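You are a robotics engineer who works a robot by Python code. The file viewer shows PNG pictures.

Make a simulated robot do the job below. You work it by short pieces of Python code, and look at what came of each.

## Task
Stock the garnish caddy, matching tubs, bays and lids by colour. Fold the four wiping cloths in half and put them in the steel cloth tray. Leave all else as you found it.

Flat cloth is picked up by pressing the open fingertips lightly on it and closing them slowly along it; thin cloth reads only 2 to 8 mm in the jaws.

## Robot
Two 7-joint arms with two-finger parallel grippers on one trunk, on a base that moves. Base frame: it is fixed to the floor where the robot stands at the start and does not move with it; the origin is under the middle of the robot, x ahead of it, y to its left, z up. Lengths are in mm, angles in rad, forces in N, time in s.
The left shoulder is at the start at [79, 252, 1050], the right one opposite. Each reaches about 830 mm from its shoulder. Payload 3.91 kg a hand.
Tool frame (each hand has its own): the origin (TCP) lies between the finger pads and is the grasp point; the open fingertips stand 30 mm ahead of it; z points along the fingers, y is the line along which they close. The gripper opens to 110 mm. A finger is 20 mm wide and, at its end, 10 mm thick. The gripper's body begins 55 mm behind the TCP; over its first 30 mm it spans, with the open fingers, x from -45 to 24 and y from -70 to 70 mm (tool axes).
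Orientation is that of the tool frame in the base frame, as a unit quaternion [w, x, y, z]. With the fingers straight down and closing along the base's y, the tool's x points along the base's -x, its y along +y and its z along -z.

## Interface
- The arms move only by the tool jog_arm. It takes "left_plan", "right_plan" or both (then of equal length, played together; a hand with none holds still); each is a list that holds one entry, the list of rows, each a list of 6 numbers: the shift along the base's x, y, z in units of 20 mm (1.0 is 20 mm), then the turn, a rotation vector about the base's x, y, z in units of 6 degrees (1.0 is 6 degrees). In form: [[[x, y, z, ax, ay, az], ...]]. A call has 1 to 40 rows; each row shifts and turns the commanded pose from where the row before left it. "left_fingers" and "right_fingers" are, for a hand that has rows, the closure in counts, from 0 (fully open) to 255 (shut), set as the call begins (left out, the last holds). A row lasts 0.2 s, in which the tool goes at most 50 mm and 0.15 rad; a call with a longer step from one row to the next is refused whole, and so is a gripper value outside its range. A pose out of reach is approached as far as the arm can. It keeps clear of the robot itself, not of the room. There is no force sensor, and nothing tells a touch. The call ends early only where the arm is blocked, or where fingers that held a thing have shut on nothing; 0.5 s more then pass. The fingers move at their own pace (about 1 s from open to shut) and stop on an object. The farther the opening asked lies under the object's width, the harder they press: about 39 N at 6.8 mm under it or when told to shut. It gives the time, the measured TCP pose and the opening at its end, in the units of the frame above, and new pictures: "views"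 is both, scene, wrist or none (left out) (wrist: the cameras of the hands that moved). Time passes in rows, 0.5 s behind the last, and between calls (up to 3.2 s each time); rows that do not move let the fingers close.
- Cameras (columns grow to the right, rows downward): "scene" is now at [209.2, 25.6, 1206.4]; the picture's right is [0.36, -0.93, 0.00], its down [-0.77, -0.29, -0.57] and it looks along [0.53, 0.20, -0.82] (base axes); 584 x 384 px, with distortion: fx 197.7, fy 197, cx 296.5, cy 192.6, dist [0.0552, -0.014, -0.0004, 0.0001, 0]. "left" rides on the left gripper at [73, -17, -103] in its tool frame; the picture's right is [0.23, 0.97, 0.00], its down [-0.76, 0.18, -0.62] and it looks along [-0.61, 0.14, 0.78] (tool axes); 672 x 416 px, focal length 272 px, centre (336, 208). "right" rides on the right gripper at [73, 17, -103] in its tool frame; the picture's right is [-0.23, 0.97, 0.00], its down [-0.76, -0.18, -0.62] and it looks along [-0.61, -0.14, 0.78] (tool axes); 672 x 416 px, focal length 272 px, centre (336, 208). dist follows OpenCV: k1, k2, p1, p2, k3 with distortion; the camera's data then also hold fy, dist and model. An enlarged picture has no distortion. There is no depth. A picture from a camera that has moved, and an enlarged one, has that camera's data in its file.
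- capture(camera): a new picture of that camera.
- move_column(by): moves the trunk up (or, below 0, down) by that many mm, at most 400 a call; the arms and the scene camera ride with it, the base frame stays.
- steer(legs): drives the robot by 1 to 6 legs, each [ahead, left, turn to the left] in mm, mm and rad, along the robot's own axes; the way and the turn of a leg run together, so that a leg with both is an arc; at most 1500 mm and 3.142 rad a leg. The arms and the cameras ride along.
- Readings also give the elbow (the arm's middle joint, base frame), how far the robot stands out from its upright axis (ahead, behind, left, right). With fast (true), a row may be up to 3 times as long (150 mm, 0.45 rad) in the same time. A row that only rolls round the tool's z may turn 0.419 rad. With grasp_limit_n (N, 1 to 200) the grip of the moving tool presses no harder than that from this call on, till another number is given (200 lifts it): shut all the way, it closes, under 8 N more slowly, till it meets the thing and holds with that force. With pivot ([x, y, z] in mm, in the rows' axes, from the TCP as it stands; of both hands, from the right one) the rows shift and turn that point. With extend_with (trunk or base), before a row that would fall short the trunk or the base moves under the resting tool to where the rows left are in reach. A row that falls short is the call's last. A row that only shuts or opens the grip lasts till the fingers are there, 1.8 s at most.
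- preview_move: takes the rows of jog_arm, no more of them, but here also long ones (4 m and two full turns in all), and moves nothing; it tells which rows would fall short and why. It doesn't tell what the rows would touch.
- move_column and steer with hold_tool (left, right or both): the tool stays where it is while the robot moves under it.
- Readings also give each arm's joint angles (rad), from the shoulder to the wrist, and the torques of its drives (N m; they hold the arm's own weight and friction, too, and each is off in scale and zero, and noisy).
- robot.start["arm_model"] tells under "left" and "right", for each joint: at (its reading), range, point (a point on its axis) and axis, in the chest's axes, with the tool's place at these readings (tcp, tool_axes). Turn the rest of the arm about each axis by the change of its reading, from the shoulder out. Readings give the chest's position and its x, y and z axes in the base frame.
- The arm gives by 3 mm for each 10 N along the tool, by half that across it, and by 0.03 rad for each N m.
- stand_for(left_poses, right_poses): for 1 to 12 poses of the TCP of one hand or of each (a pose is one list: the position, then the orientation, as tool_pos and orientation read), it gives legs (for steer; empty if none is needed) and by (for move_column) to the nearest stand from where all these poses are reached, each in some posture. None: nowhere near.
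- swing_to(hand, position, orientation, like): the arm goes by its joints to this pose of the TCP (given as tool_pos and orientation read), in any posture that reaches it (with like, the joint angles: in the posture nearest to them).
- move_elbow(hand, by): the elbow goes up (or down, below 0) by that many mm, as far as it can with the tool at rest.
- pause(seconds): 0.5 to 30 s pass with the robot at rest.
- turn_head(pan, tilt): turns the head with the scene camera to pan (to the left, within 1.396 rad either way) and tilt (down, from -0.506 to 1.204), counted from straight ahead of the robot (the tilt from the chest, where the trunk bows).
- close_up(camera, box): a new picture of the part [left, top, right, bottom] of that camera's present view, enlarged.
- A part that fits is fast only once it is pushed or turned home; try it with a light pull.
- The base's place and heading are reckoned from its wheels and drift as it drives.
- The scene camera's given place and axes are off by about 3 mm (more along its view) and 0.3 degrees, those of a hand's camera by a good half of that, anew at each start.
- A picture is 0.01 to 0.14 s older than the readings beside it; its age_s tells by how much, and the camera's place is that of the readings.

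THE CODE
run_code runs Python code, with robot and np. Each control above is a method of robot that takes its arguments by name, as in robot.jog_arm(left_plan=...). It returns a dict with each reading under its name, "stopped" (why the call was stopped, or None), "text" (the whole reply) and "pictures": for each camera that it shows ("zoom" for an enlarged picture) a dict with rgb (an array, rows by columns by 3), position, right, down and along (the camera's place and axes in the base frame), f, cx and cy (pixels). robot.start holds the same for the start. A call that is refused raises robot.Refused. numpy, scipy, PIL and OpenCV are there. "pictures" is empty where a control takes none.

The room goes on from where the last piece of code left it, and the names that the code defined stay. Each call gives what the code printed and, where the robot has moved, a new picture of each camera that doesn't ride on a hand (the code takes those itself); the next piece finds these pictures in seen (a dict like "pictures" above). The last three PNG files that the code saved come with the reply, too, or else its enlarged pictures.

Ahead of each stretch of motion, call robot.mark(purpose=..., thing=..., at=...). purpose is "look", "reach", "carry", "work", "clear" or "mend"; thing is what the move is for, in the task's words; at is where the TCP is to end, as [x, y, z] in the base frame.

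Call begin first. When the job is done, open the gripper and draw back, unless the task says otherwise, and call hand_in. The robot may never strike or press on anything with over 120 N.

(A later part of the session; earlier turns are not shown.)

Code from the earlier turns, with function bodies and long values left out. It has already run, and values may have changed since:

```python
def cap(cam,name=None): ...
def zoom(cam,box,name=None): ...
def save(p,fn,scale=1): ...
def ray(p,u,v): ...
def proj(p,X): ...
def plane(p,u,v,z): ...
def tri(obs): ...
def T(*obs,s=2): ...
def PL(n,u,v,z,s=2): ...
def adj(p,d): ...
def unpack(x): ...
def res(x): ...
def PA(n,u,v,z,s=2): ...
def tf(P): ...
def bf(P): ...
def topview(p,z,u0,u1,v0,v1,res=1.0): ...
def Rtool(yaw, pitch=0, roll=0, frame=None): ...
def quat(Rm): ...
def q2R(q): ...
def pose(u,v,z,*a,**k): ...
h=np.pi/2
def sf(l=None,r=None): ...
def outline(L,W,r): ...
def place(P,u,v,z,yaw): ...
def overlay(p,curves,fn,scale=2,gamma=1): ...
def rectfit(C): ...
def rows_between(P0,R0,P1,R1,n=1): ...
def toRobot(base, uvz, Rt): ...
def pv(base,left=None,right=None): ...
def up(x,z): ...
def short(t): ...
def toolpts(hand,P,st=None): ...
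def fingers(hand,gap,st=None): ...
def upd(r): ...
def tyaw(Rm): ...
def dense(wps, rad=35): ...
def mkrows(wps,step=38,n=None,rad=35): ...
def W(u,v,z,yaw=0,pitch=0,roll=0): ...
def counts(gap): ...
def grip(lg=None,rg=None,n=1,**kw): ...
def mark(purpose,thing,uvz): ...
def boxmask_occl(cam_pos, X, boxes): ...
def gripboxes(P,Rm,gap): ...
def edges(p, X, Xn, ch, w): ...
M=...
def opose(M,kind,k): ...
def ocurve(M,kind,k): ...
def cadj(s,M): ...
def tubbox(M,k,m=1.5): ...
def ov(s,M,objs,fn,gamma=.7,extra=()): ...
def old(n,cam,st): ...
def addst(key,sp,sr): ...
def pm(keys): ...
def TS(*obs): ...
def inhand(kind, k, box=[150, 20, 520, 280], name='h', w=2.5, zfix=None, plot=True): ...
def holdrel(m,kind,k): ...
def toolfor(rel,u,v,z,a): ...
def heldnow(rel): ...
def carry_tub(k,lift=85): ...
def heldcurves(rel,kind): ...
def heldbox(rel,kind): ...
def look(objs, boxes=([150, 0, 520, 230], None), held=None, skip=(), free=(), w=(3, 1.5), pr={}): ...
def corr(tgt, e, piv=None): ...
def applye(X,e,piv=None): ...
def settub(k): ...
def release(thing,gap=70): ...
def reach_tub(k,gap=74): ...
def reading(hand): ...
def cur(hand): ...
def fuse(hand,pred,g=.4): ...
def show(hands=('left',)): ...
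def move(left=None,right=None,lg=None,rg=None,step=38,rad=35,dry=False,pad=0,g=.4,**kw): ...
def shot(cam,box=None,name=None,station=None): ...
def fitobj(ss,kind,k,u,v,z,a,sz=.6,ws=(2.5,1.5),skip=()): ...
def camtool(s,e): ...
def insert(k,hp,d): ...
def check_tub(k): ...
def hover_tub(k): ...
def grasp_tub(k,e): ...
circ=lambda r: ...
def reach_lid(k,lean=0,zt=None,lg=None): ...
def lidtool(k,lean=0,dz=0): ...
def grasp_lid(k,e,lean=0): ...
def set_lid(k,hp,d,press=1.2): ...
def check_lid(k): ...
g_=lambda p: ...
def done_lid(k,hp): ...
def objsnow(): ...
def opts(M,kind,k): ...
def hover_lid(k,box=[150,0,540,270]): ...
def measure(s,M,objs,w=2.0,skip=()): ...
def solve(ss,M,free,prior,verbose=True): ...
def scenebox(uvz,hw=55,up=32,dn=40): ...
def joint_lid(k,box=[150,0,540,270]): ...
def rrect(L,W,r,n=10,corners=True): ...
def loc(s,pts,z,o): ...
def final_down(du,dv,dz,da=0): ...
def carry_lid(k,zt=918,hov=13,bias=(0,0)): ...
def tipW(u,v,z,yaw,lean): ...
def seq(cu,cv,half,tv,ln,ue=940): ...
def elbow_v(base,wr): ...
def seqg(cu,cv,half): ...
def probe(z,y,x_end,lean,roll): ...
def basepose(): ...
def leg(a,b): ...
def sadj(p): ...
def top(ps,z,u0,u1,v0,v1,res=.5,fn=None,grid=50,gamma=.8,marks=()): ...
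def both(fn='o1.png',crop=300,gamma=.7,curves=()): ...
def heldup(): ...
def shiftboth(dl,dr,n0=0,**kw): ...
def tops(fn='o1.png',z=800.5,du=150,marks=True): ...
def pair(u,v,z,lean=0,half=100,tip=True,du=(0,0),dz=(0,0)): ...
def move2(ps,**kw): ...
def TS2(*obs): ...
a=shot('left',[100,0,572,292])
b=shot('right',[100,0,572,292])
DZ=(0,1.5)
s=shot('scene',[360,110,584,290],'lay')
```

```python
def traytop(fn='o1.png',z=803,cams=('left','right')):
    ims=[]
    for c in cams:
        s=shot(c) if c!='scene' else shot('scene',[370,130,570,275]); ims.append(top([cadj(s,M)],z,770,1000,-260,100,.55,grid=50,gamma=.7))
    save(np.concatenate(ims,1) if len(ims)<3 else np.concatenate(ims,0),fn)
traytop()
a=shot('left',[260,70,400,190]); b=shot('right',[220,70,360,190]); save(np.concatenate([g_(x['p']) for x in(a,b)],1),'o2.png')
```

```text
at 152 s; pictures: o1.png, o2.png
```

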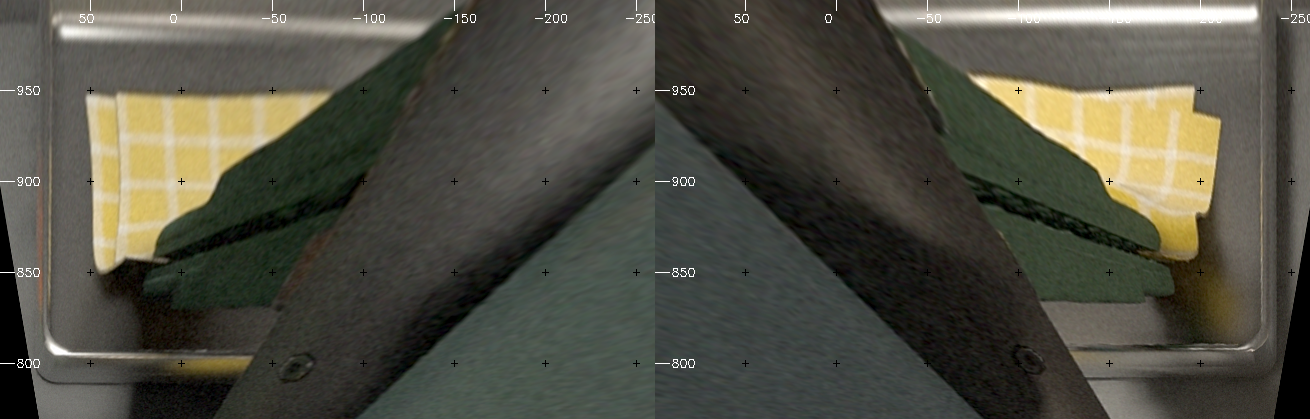

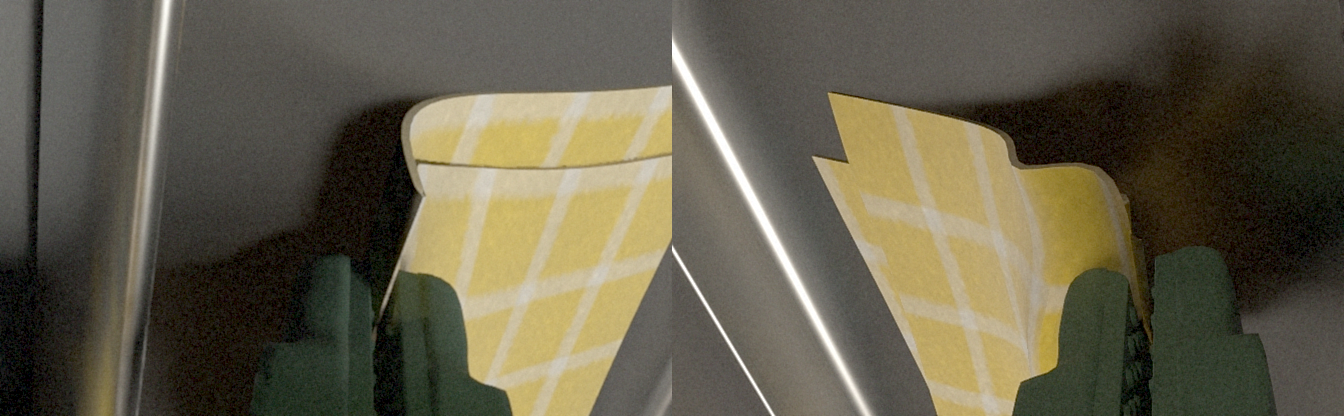

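```python
def let_go(name,zt=819,ut=838,vt=-81,ln=.66,half=100):
    mark('clear',name,[ut-63,vt+half,zt+100])
    grip(lg=22,rg=22)
    move2([pair(ut-24,vt,zt+30,ln,dz=DZ,half=half),pair(ut-40,vt+10,zt+85,ln-.12,dz=DZ,half=half)],step=24,rad=15)
let_go('yellow wiping cloth')
traytop(); both('o3.png')
```

```text
left t=152.5 uvz [819.5  19.1 842.4] rotvec [0.514, -0.517, -1.513] gap 22.3 elbow [ 606.  312. 1002.] tq [18.84, 0.15, 7.85, -0.06, -0.65, 0.32]
right t=152.5 uvz [ 819.6 -180.9  844.3] rotvec [-0.514, -0.523, 1.511] gap 22.3 elbow [ 583. -463. 1034.] tq [12.08, 0.34, 7.25, 0.86, -0.55, 0.09]
left t=154.2 uvz [782.6  29.8 929.9] rotvec [0.42, -0.423, -1.533] gap 22.3 elbow [ 607.  325. 1048.] tq [18.89, 0.67, 8.39, -0.96, -0.5, 0.24]
right t=154.2 uvz [ 782.4 -171.5  931.6] rotvec [-0.42, -0.418, 1.529] gap 22.3 elbow [ 584. -461. 1069.] tq [11.75, -2.16, 7.26, -0.61, -0.5, 0.17]
at 154 s; pictures: scene, o1.png, o3.png
```

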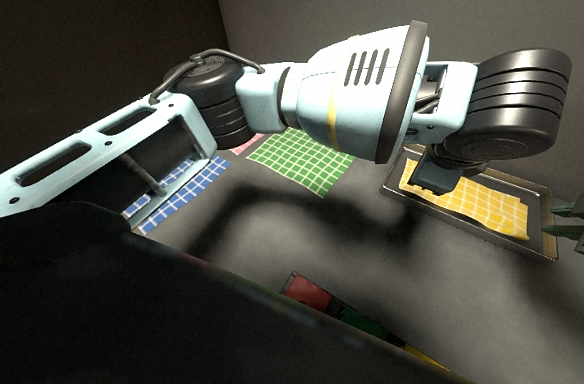

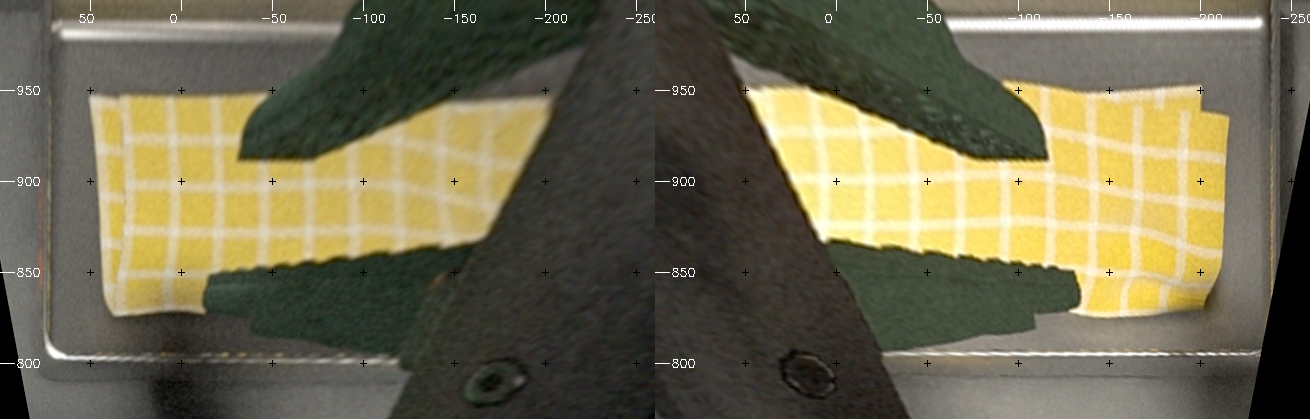

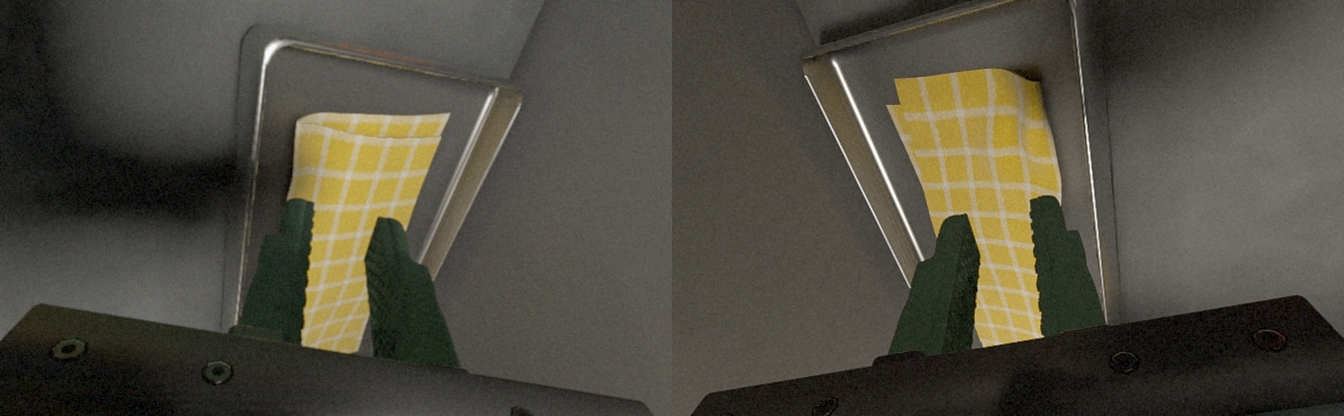

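```python
mark('reach','green wiping cloth',[836,399,829])
r=move(left=[W(815,350,915,-h,.08),W(836,399,878,-h)],right=[W(810,150,915,h,.08),W(831,199,881,h)],lg=56,rg=56)
def hovertops(fn='o1.png',z=800.5,du=150):
    ims=[]
    for c,sg in(('left',1),('right',-1)):
        s=shot(c); P=tf(reading(c)[0]); v0,v1=(P[1]-130,P[1]+70) if sg>0 else (P[1]-70,P[1]+130)
        u0=round(P[0])-du; ims.append(top([cadj(s,M)],z,u0,u0+2*du,round(v0),round(v0)+200,.4,grid=25,marks=[P[:2]],gamma=.6))
    save(np.concatenate(ims,1),fn)
tops(); s=shot('scene',[370,130,570,275]); save(g_(s['p']),'o2.png',2)
```

```text
left t=157.1 uvz [835.9 398.7 878.1] rotvec [-0.0, -0.002, -1.573] gap 56.5 elbow [ 544.  489. 1028.] tq [22.28, 2.3, 7.12, 0.22, -0.2, 0.28]
right t=157.1 uvz [830.6 199.3 881.1] rotvec [0.001, 0.004, 1.569] gap 56.5 elbow [ 678.  -68. 1055.] tq [20.92, -0.4, 5.32, 0.32, -0.12, -0.04]
at 157 s; pictures: scene, o1.png, o2.png
```

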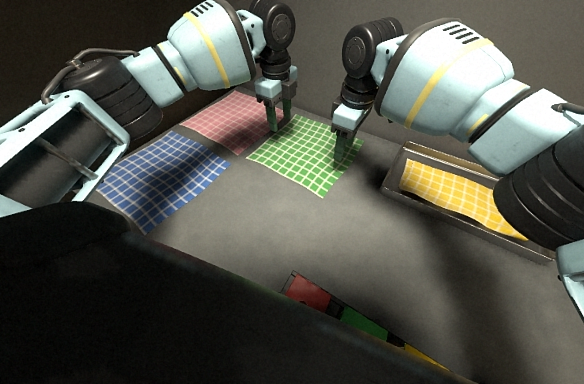

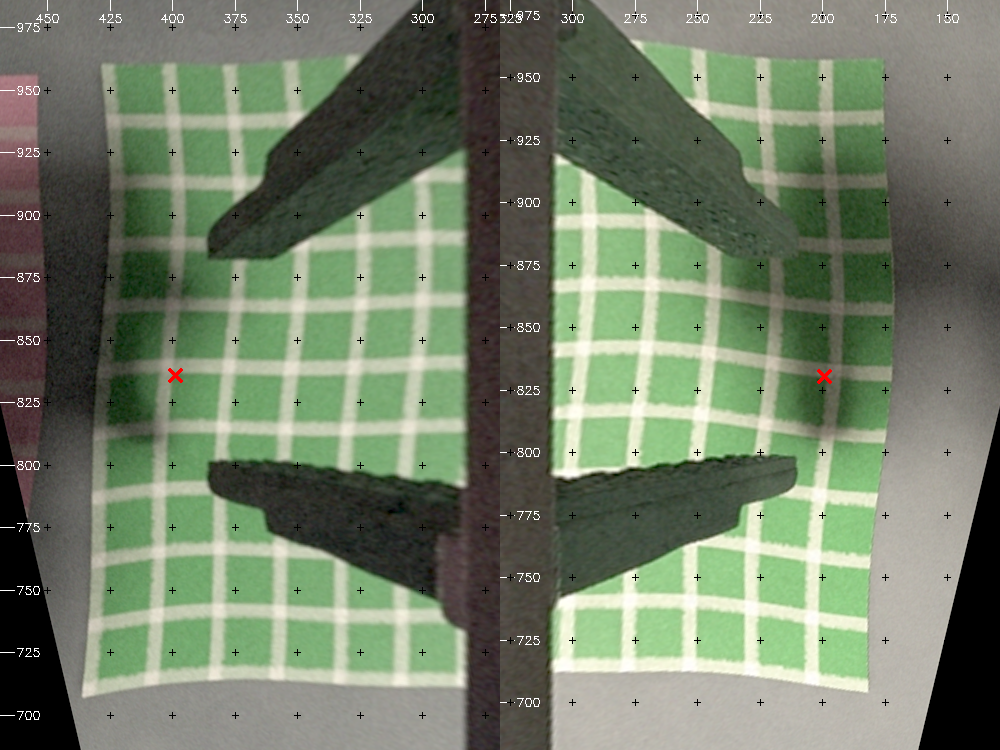

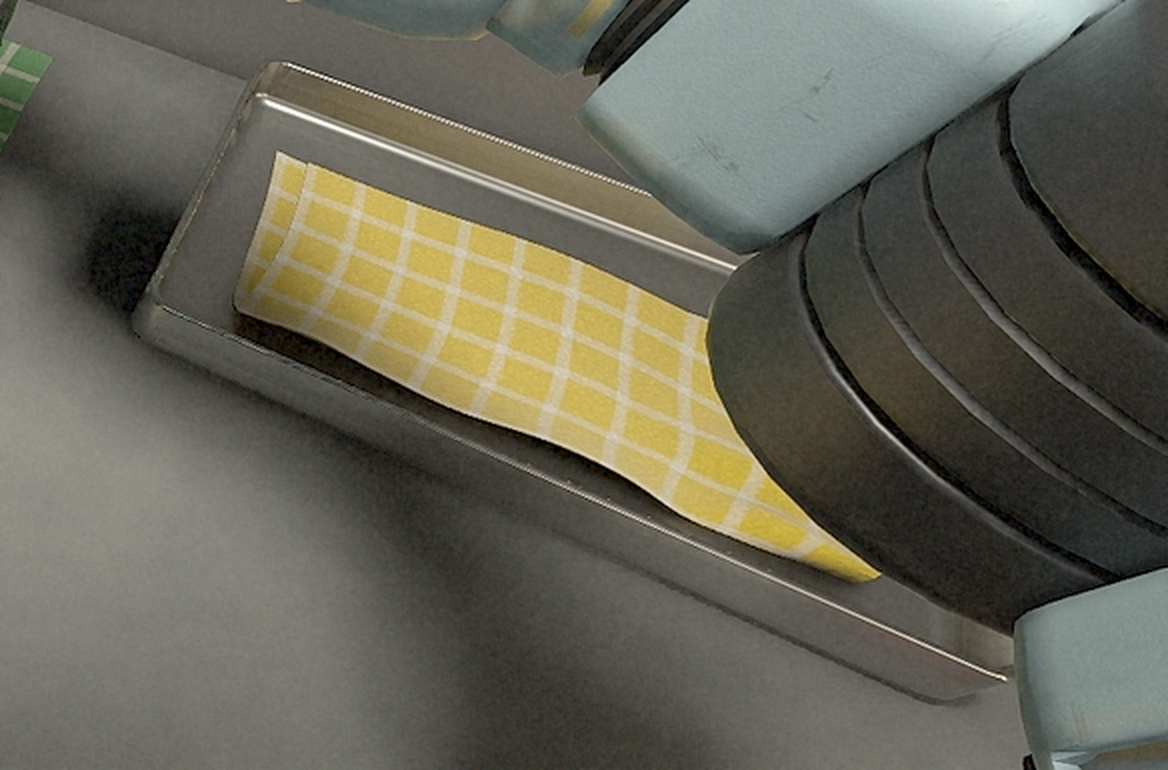

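```python
move(left=[W(836,400,835,-h),W(836,400,826.4,-h)],right=[W(831.5,199,839,h),W(831.5,199,831.3,h)],step=12,rad=2,g=0); heldup()
```

```text
left t=158.7 uvz [836.  399.6 828.6] rotvec [0.002, -0.0, -1.57] gap 56.5 elbow [ 540.  489. 1007.] tq [20.37, 1.29, 6.08, -0.12, -0.01, 0.22]
right t=158.7 uvz [831.  198.8 833.8] rotvec [-0.002, 0.0, 1.569] gap 56.5 elbow [ 677.  -68. 1028.] tq [18.52, -0.81, 4.82, 0.74, -0.05, 0.1]
{'left': array([-0. , -0.4,  2.2]), 'right': array([-0.5, -0.2,  2.5])}
at 159 s; pictures: scene
```

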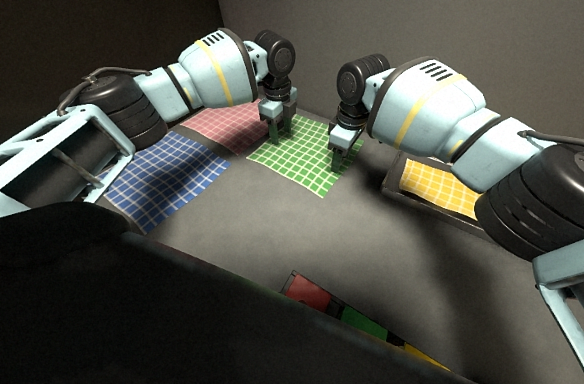

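```python
mark('work','green wiping cloth',[836,400,829])
r=shiftboth([0,0,.6],[0,0,.9],n0=2,left_fingers=255,right_fingers=255,grasp_limit_n=7.5)
r=shiftboth([0,0,0],[0,0,0],n0=1,left_fingers=255,right_fingers=255,grasp_limit_n=25); tops(); both('o3.png')
```

```text
left t=163.2 uvz [835.5 399.5 828.7] rotvec [0.004, -0.001, -1.573] gap 0.0 elbow [ 541.  490. 1006.] tq [20.3, 2.01, 6.15, -0.3, -0.28, 0.52]
right t=163.2 uvz [830.8 198.7 833.8] rotvec [-0.002, 0.0, 1.572] gap 2.9 elbow [ 679.  -69. 1032.] tq [20.08, 0.15, 4.91, -0.26, -0.43, 0.07]
{'left': array([-0.5, -0.5,  1.7]), 'right': array([-0.7, -0.3,  1.6])}
left t=164.3 uvz [835.5 399.4 828.7] rotvec [0.004, -0.001, -1.573] gap 0.0 elbow [ 541.  490. 1006.] tq [20.23, 2.01, 6.13, -0.24, -0.33, 0.55]
right t=164.3 uvz [830.7 198.8 833.8] rotvec [-0.003, -0.002, 1.569] gap 2.5 elbow [ 678.  -69. 1031.] tq [19.96, -0.8, 5.18, -0.2, -0.22, 0.19]
{'left': array([-0.5, -0.6,  1.7]), 'right': array([-0.8, -0.2,  1.6])}
at 164 s; pictures: scene, o1.png, o3.png
```

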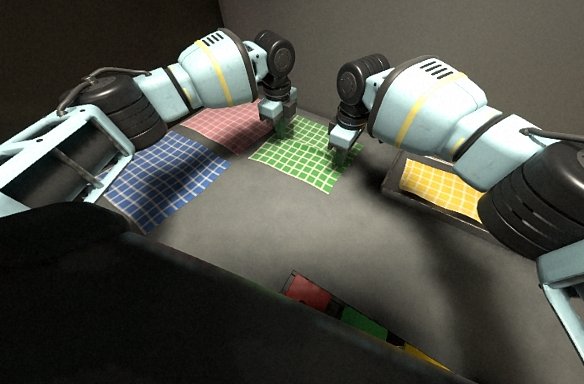

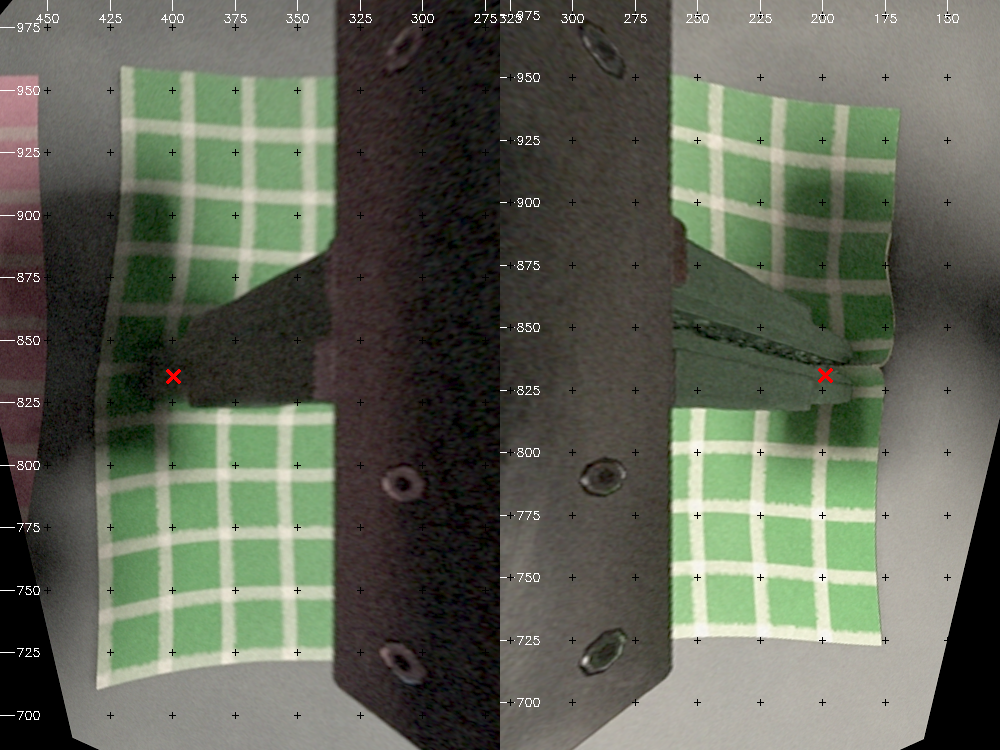

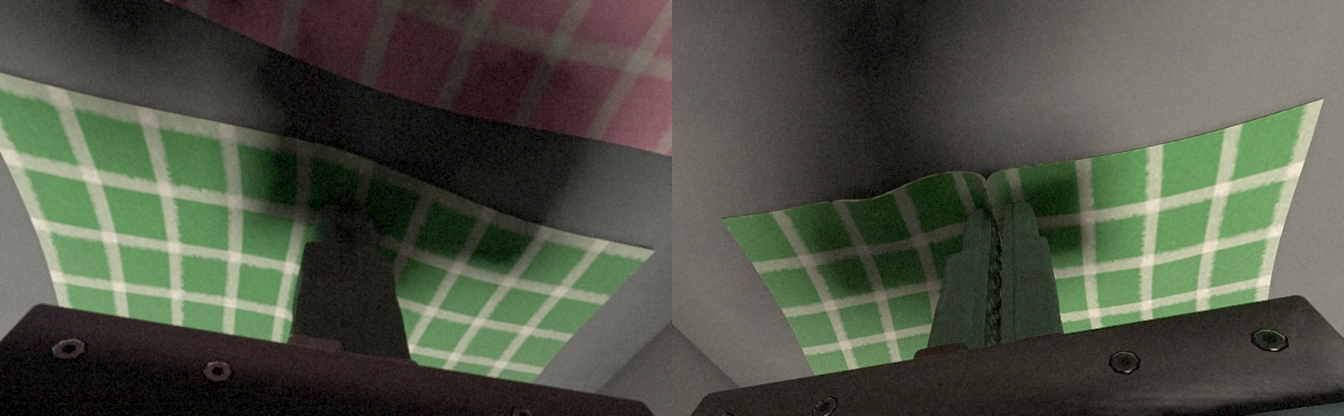

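```python
mark('mend','green wiping cloth',[836,398,829])
move(left=[W(837,398,836,-h)],step=12,g=0)
grip(lg=60)
move(left=[W(837,398,825.8,-h)],step=6,g=0); heldup()
r=shiftboth([0,0,0],None,n0=1,left_fingers=255,grasp_limit_n=7); both('o3.png')
```

```text
left t=165.4 uvz [836.7 397.7 836.2] rotvec [0.002, -0.003, -1.573] gap 0.0 elbow [ 542.  489. 1010.] tq [22.58, 2.2, 7.34, 0.76, -0.07, 0.23]
left t=166.1 uvz [836.6 397.1 836.8] rotvec [0.006, -0.003, -1.573] gap 59.8 elbow [ 541.  489. 1010.] tq [22.25, 2.07, 6.81, -0.01, -0.06, 0.2]
left t=167.1 uvz [836.6 397.8 828.7] rotvec [0.006, -0.003, -1.573] gap 59.8 elbow [ 541.  489. 1006.] tq [18.64, 1.61, 5.68, -0.14, -0.02, 0.31]
{'left': array([-0.4, -0.2,  2.9]), 'right': array([-0.6, -0.1,  1.6])}
left t=171.5 uvz [836.8 397.3 828.5] rotvec [0.005, 0.001, -1.57] gap 13.0 elbow [ 542.  488. 1005.] tq [19.12, 1.72, 5.53, 0.02, -0.01, 0.31]
{'left': array([-0.2, -0.7,  2.7]), 'right': array([-0.6, -0.1,  1.6])}
at 172 s; pictures: scene, o3.png
```

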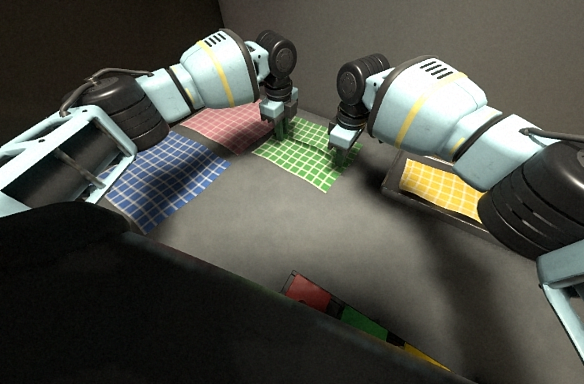

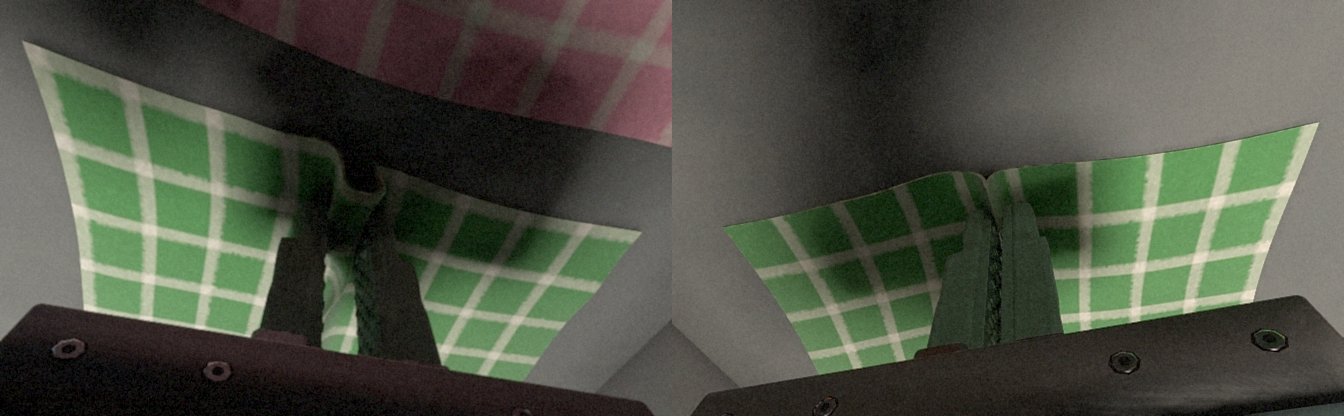

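```python
r=shiftboth([0,0,1.2],None,n0=1,left_fingers=255,grasp_limit_n=25); tops(); both('o3.png')
```

```text
left t=172.2 uvz [836.7 397.1 828.6] rotvec [0.004, -0.001, -1.57] gap 9.0 elbow [ 542.  488. 1005.] tq [19.32, 2.66, 6.31, 0.23, -0.09, -0.06]
{'left': array([-0.3, -0.9,  1.6]), 'right': array([-0.5, -0.1,  1.6])}
at 172 s; pictures: scene, o1.png, o3.png
```

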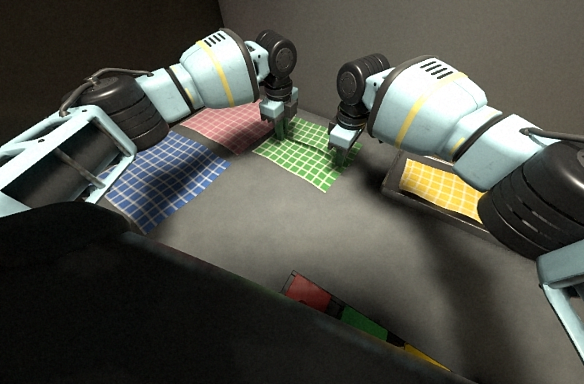

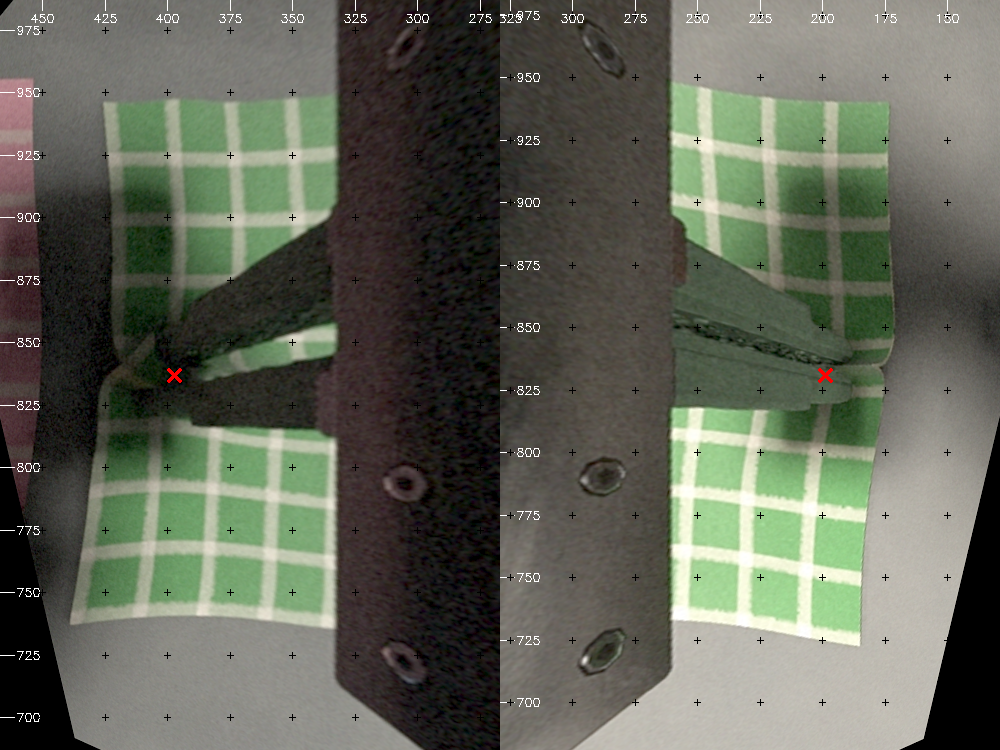

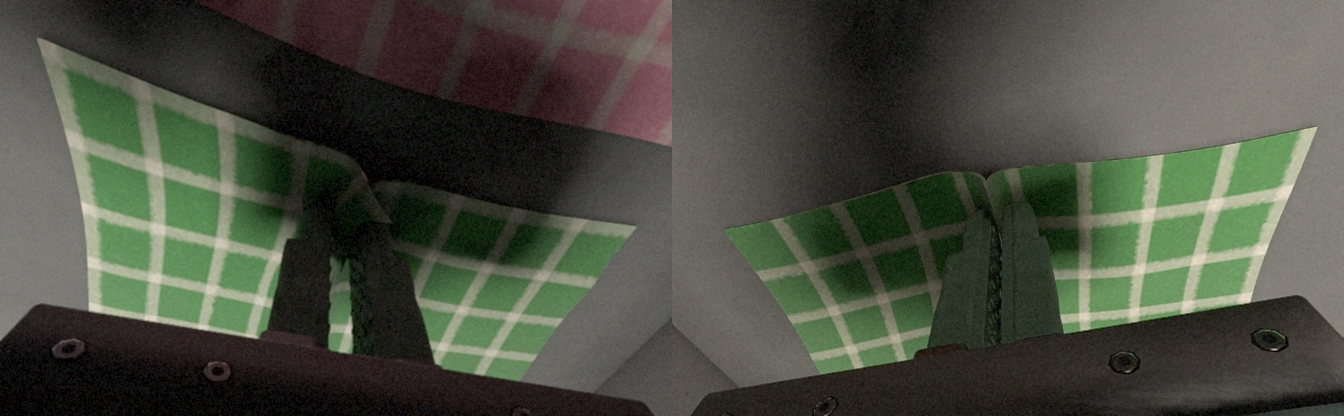

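```python
DZ=(0,4)
r=move2([pair(826,298,862,dz=DZ,du=(2,-2)),pair(795,270,940,.1,dz=DZ)],step=22,rad=30); both('o3.png'); s=shot('scene',[230,60,400,200],'hang'); save(g_(s['p']),'o1.png',2)
```

```text
left t=174.5 uvz [792.3 369.4 969.6] rotvec [0.077, -0.072, -1.568] gap 2.5 elbow [ 521.  518. 1062.] tq [20.41, 1.7, 7.85, -0.18, -0.1, 0.16]
right t=174.5 uvz [791.9 170.5 973.9] rotvec [-0.079, -0.074, 1.568] gap 2.5 elbow [ 692. -122. 1107.] tq [19.65, 1.12, 7.21, -0.34, -0.03, -0.07]
at 176 s; pictures: scene, o3.png, o1.png
```

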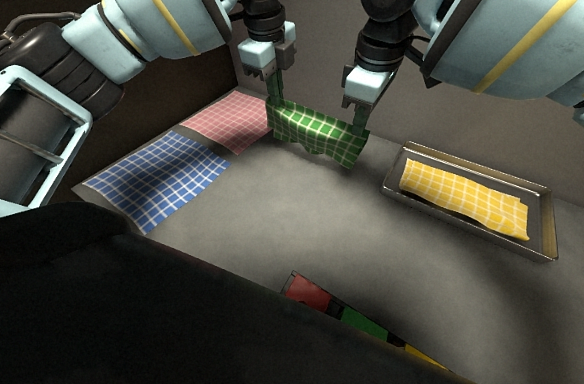

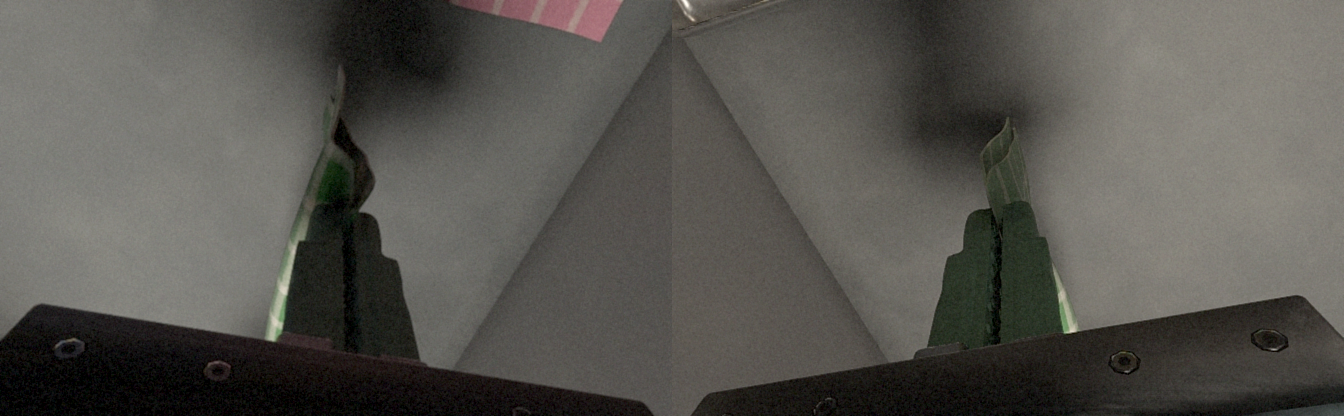

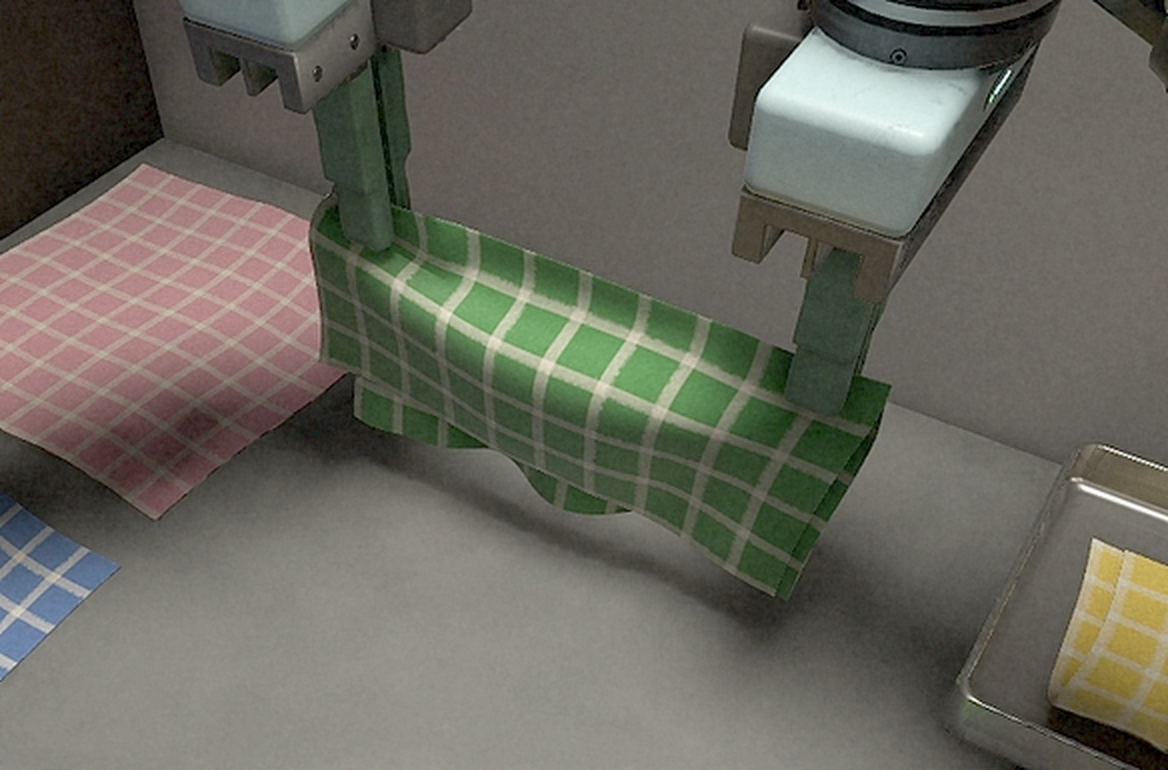

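```python
a=shot('left',[100,0,572,292]); b=shot('right',[100,0,572,292])
print(TS2((s,322,360,2),(a,341,66,1)),TS2((s,355,420,2),(a,339,118,1)),TS2((s,790,600,2),(b,1009-672,116,1)))
save(np.concatenate([np.clip((shot(c,bx)['p']['rgb']/255.)**.5*255,0,255).astype(np.uint8) for c,bx in(('left',[270,30,410,180]),('right',[260,40,400,190]))],1),'o2.png')
st=shot('scene',[380,140,560,270]); save(g_(st['p']),'o1.png',2)
```

```text
(array([793.7, 412.4, 858.5]), [1.9, 1.9]) (array([796.1, 388.4, 834. ]), [5.6, 5.6]) (array([802.2, 156.4, 827.3]), [0.1, 0.1])
at 176 s; pictures: o2.png, o1.png
```

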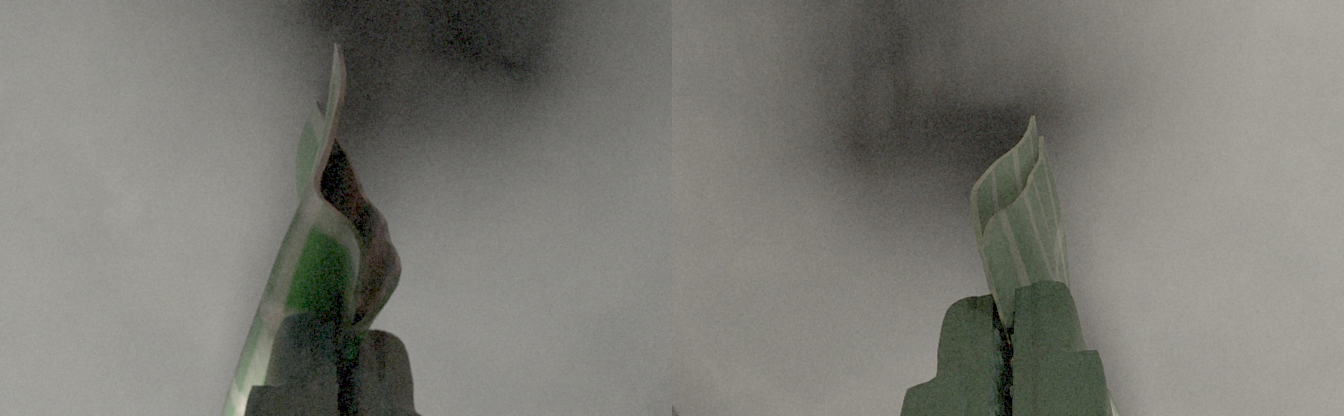

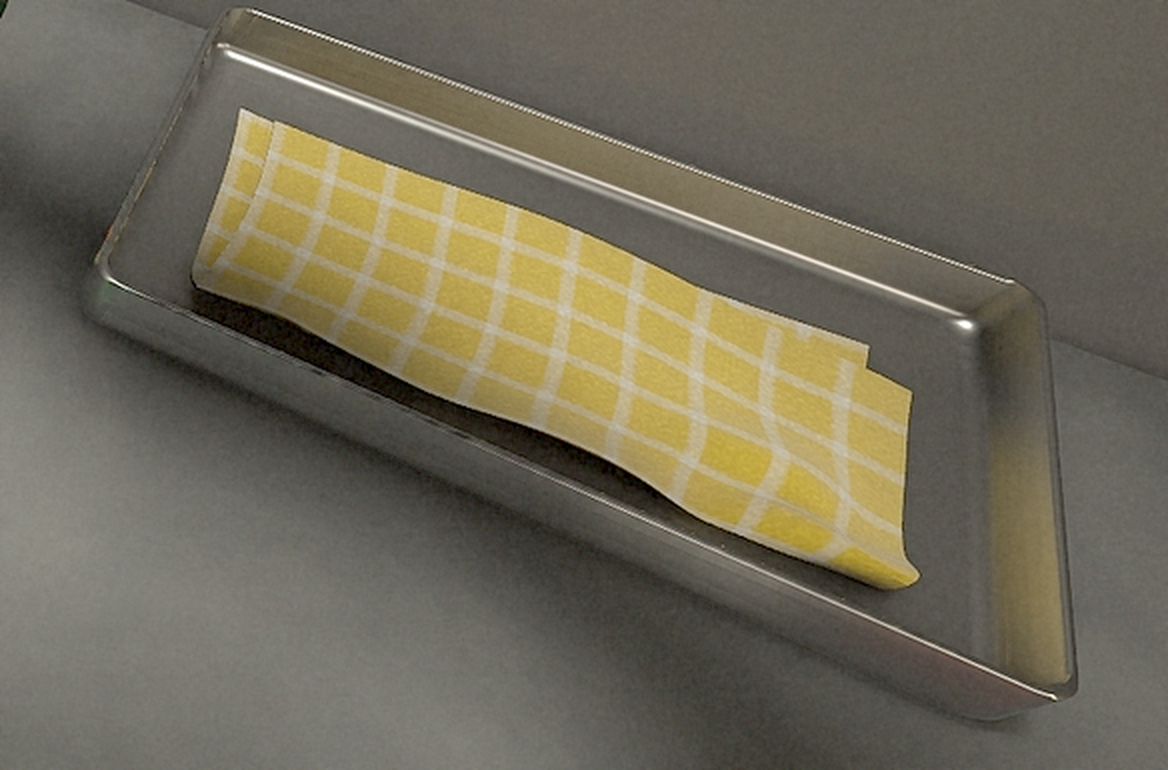

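```python
mark('carry','green wiping cloth',[823,18,852]); DZ=(0,2)
r=move2([pair(820,130,957,.33,dz=DZ),pair(885,-50,958,.6,dz=DZ),pair(938,-86,938,.7,dz=DZ)],step=28,rad=60)
both('o3.png'); s=shot('scene',[360,110,584,290],'hang2'); save(g_(s['p']),'o1.png',2)
```

```text
left t=179.7 uvz [918.4  13.5 961.1] rotvec [0.545, -0.548, -1.497] gap 2.5 elbow [ 607.  254. 1067.] tq [20.49, 2.89, 6.43, -0.62, -0.8, 0.28]
right t=179.7 uvz [ 918.8 -186.4  962.5] rotvec [-0.551, -0.545, 1.499] gap 2.5 elbow [ 615. -433. 1071.] tq [15.12, -0.45, 7.97, -0.7, -0.85, 0.05]
at 181 s; pictures: scene, o3.png, o1.png
```

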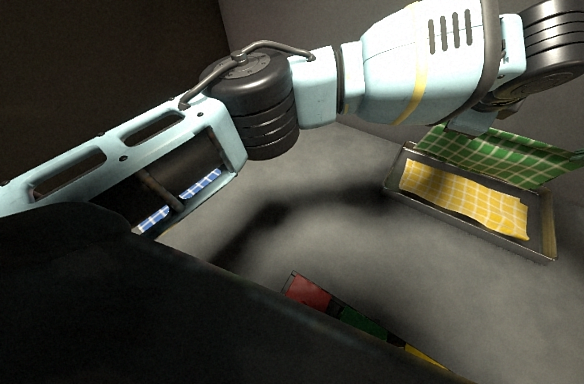

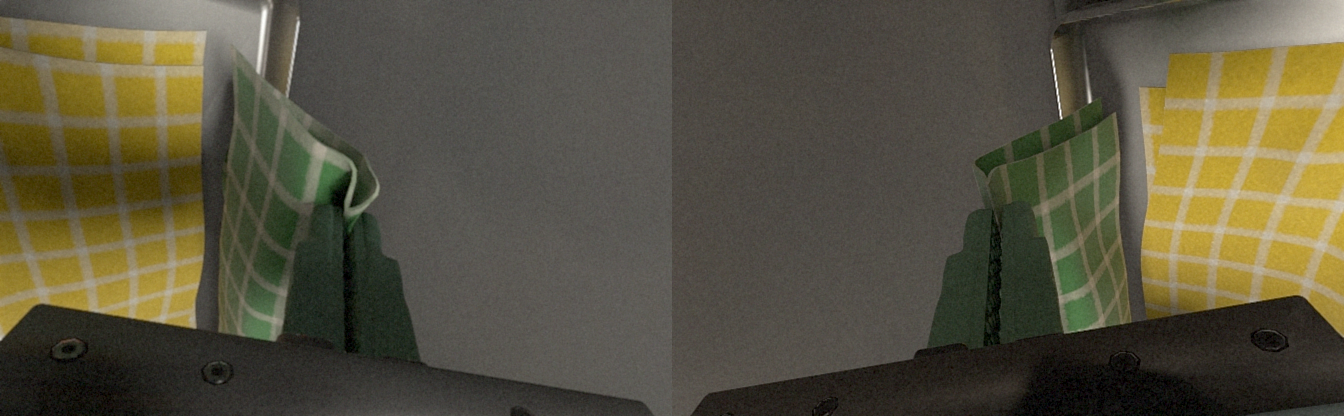

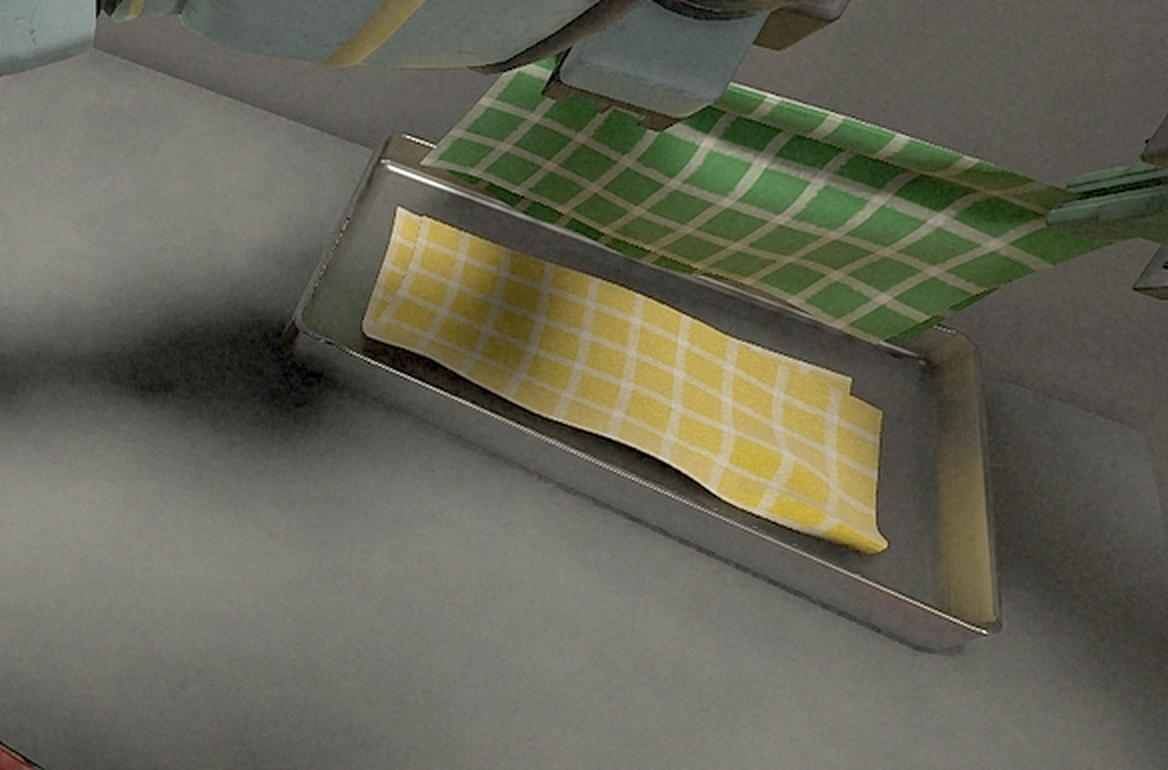

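```python
a=shot('left',[100,0,572,292]); b=shot('right',[100,0,572,292])
c1=TS2((s,421,164,2),(a,234,46,1)); c2=TS2((s,880,343,2),(b,1116-672,112,1)); print(c1,c2)
off=np.clip((c1[0][0]+c2[0][0])/2-938,0,20); u1=956-off; print(u1)
r=move2([pair(u1,-86,915,.7,dz=DZ),pair(u1-25,-86,903,.7,dz=DZ),pair(882,-86,866,.7,dz=DZ),pair(840,-86,828,.66,dz=DZ)],step=15,rad=12)
traytop(); both('o3.png')
```

```text
(array([941.4,  52.5, 840.7]), [2.0, 2.0]) (array([ 948.9, -195.8,  829.2]), [0.8, 0.8])
948.85
left t=183.6 uvz [821.4  14.5 851.6] rotvec [0.512, -0.523, -1.508] gap 2.5 elbow [ 606.  308. 1008.] tq [19.46, 0.91, 8.14, -0.54, -0.65, -0.19]
right t=183.6 uvz [ 822.  -185.9  853.5] rotvec [-0.513, -0.518, 1.507] gap 2.5 elbow [ 578. -467. 1034.] tq [11.81, 2.04, 7.62, 0.56, -0.63, -0.07]
at 184 s; pictures: scene, o1.png, o3.png
```

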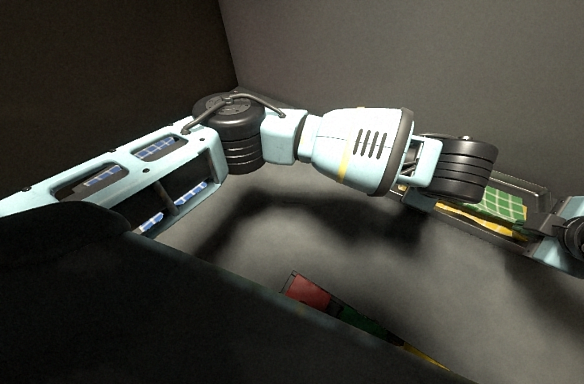

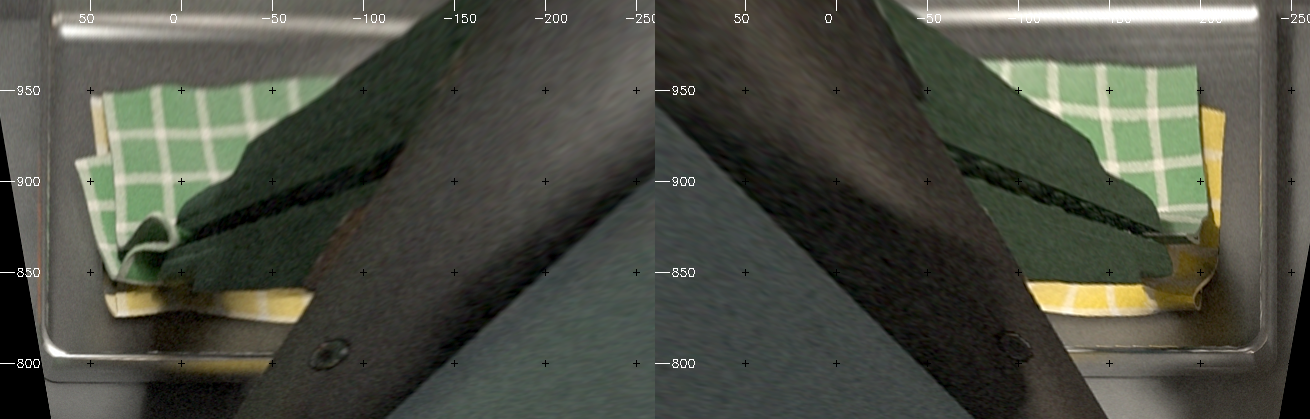

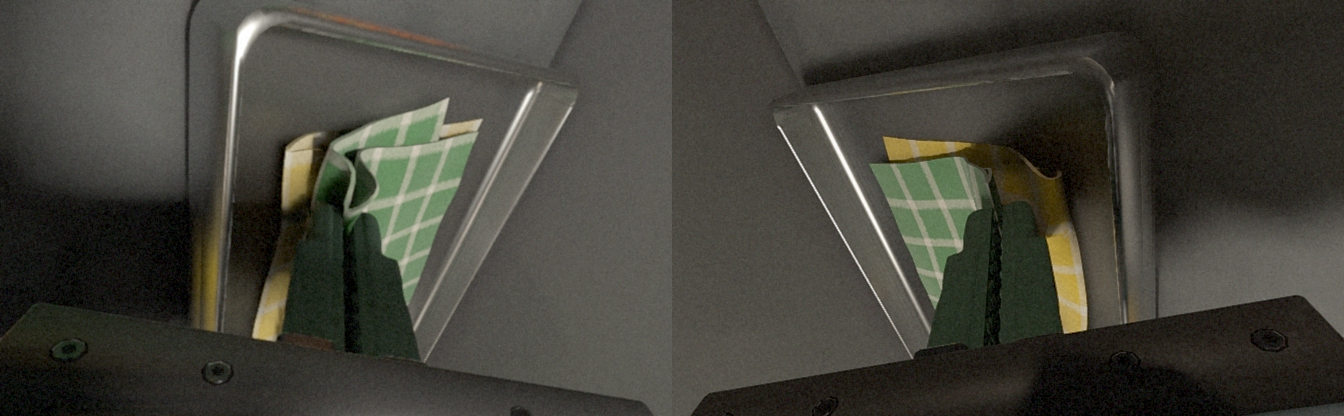

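```python
r=move2([pair(825,-86,829,.47,dz=DZ,du=(-5,5))],step=9)
traytop(); both('o3.png')
```

```text
left t=185.4 uvz [806.6  13.7 855.5] rotvec [0.376, -0.369, -1.541] gap 2.5 elbow [ 607.  300. 1011.] tq [18.72, 0.62, 8.14, -0.46, -0.46, -0.07]
right t=185.4 uvz [ 816.7 -186.1  858.1] rotvec [-0.373, -0.371, 1.544] gap 2.5 elbow [ 587. -459. 1041.] tq [13.02, 0.21, 7.71, -0.39, -0.43, -0.15]
at 185 s; pictures: scene, o1.png, o3.png
```

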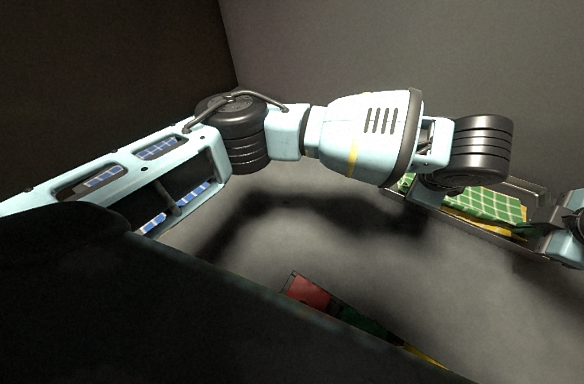

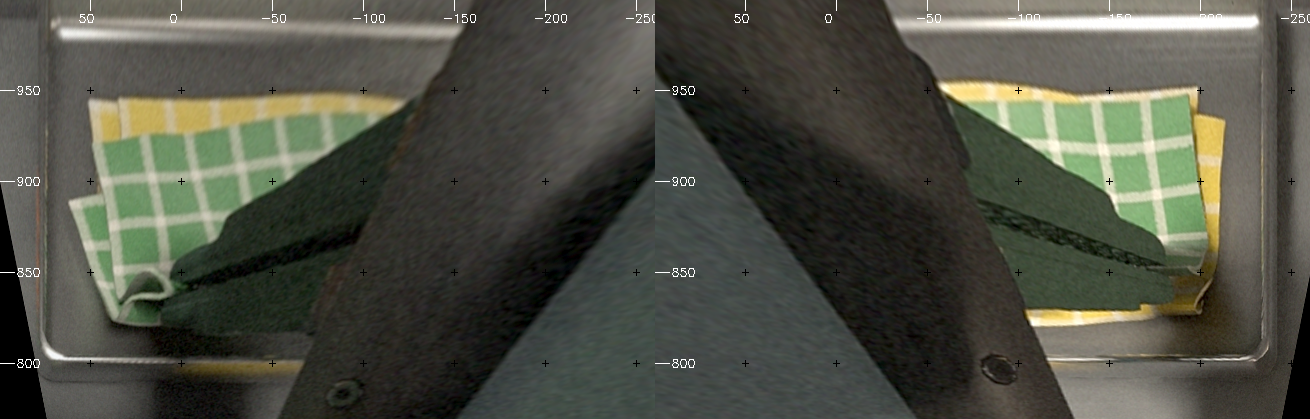

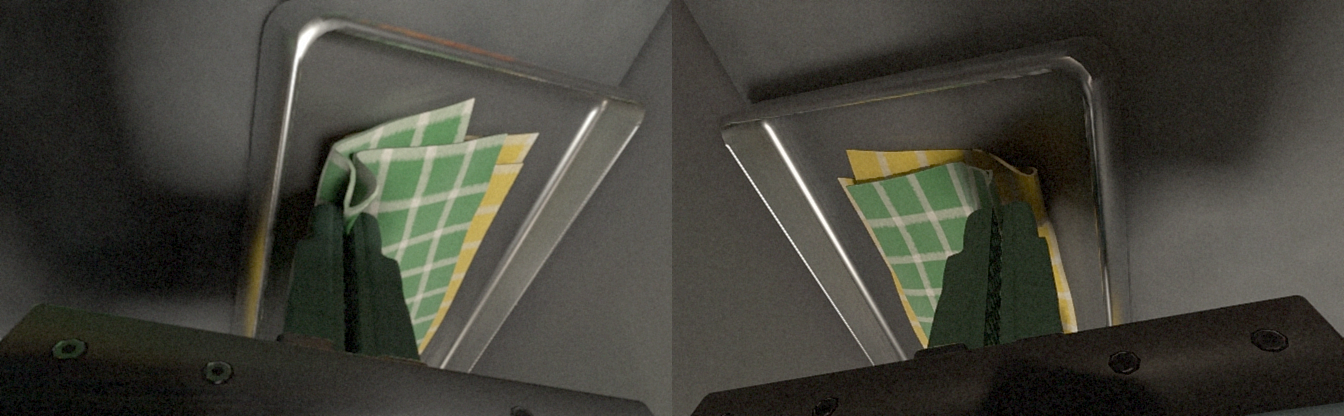

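```python
mark('mend','green wiping cloth',[812,14,850])
def zl(fn='o2.png',bl=[250,60,430,200]): 
    p=shot('left',bl)['p']; im=np.clip((p['rgb']/255.)**.5*255,0,255).astype(np.uint8); return im
i0=zl()
p=pair(824,-86,823,.47,dz=DZ); move(left=[p['left']],step=8)
grip(lg=13)
i1=zl(); save(np.concatenate([i0,i1],1),'o2.png'); traytop()
```

```text
left t=186.4 uvz [810.3  14.2 850.1] rotvec [0.376, -0.369, -1.541] gap 2.5 elbow [ 606.  299. 1008.] tq [18.62, 0.57, 7.58, -0.32, -0.58, 0.1]
left t=186.9 uvz [810.7  14.6 850. ] rotvec [0.365, -0.365, -1.541] gap 12.6 elbow [ 606.  299. 1008.] tq [19.27, -0.12, 8.15, 0.0, -0.45, 0.27]
at 187 s; pictures: scene, o2.png, o1.png
```

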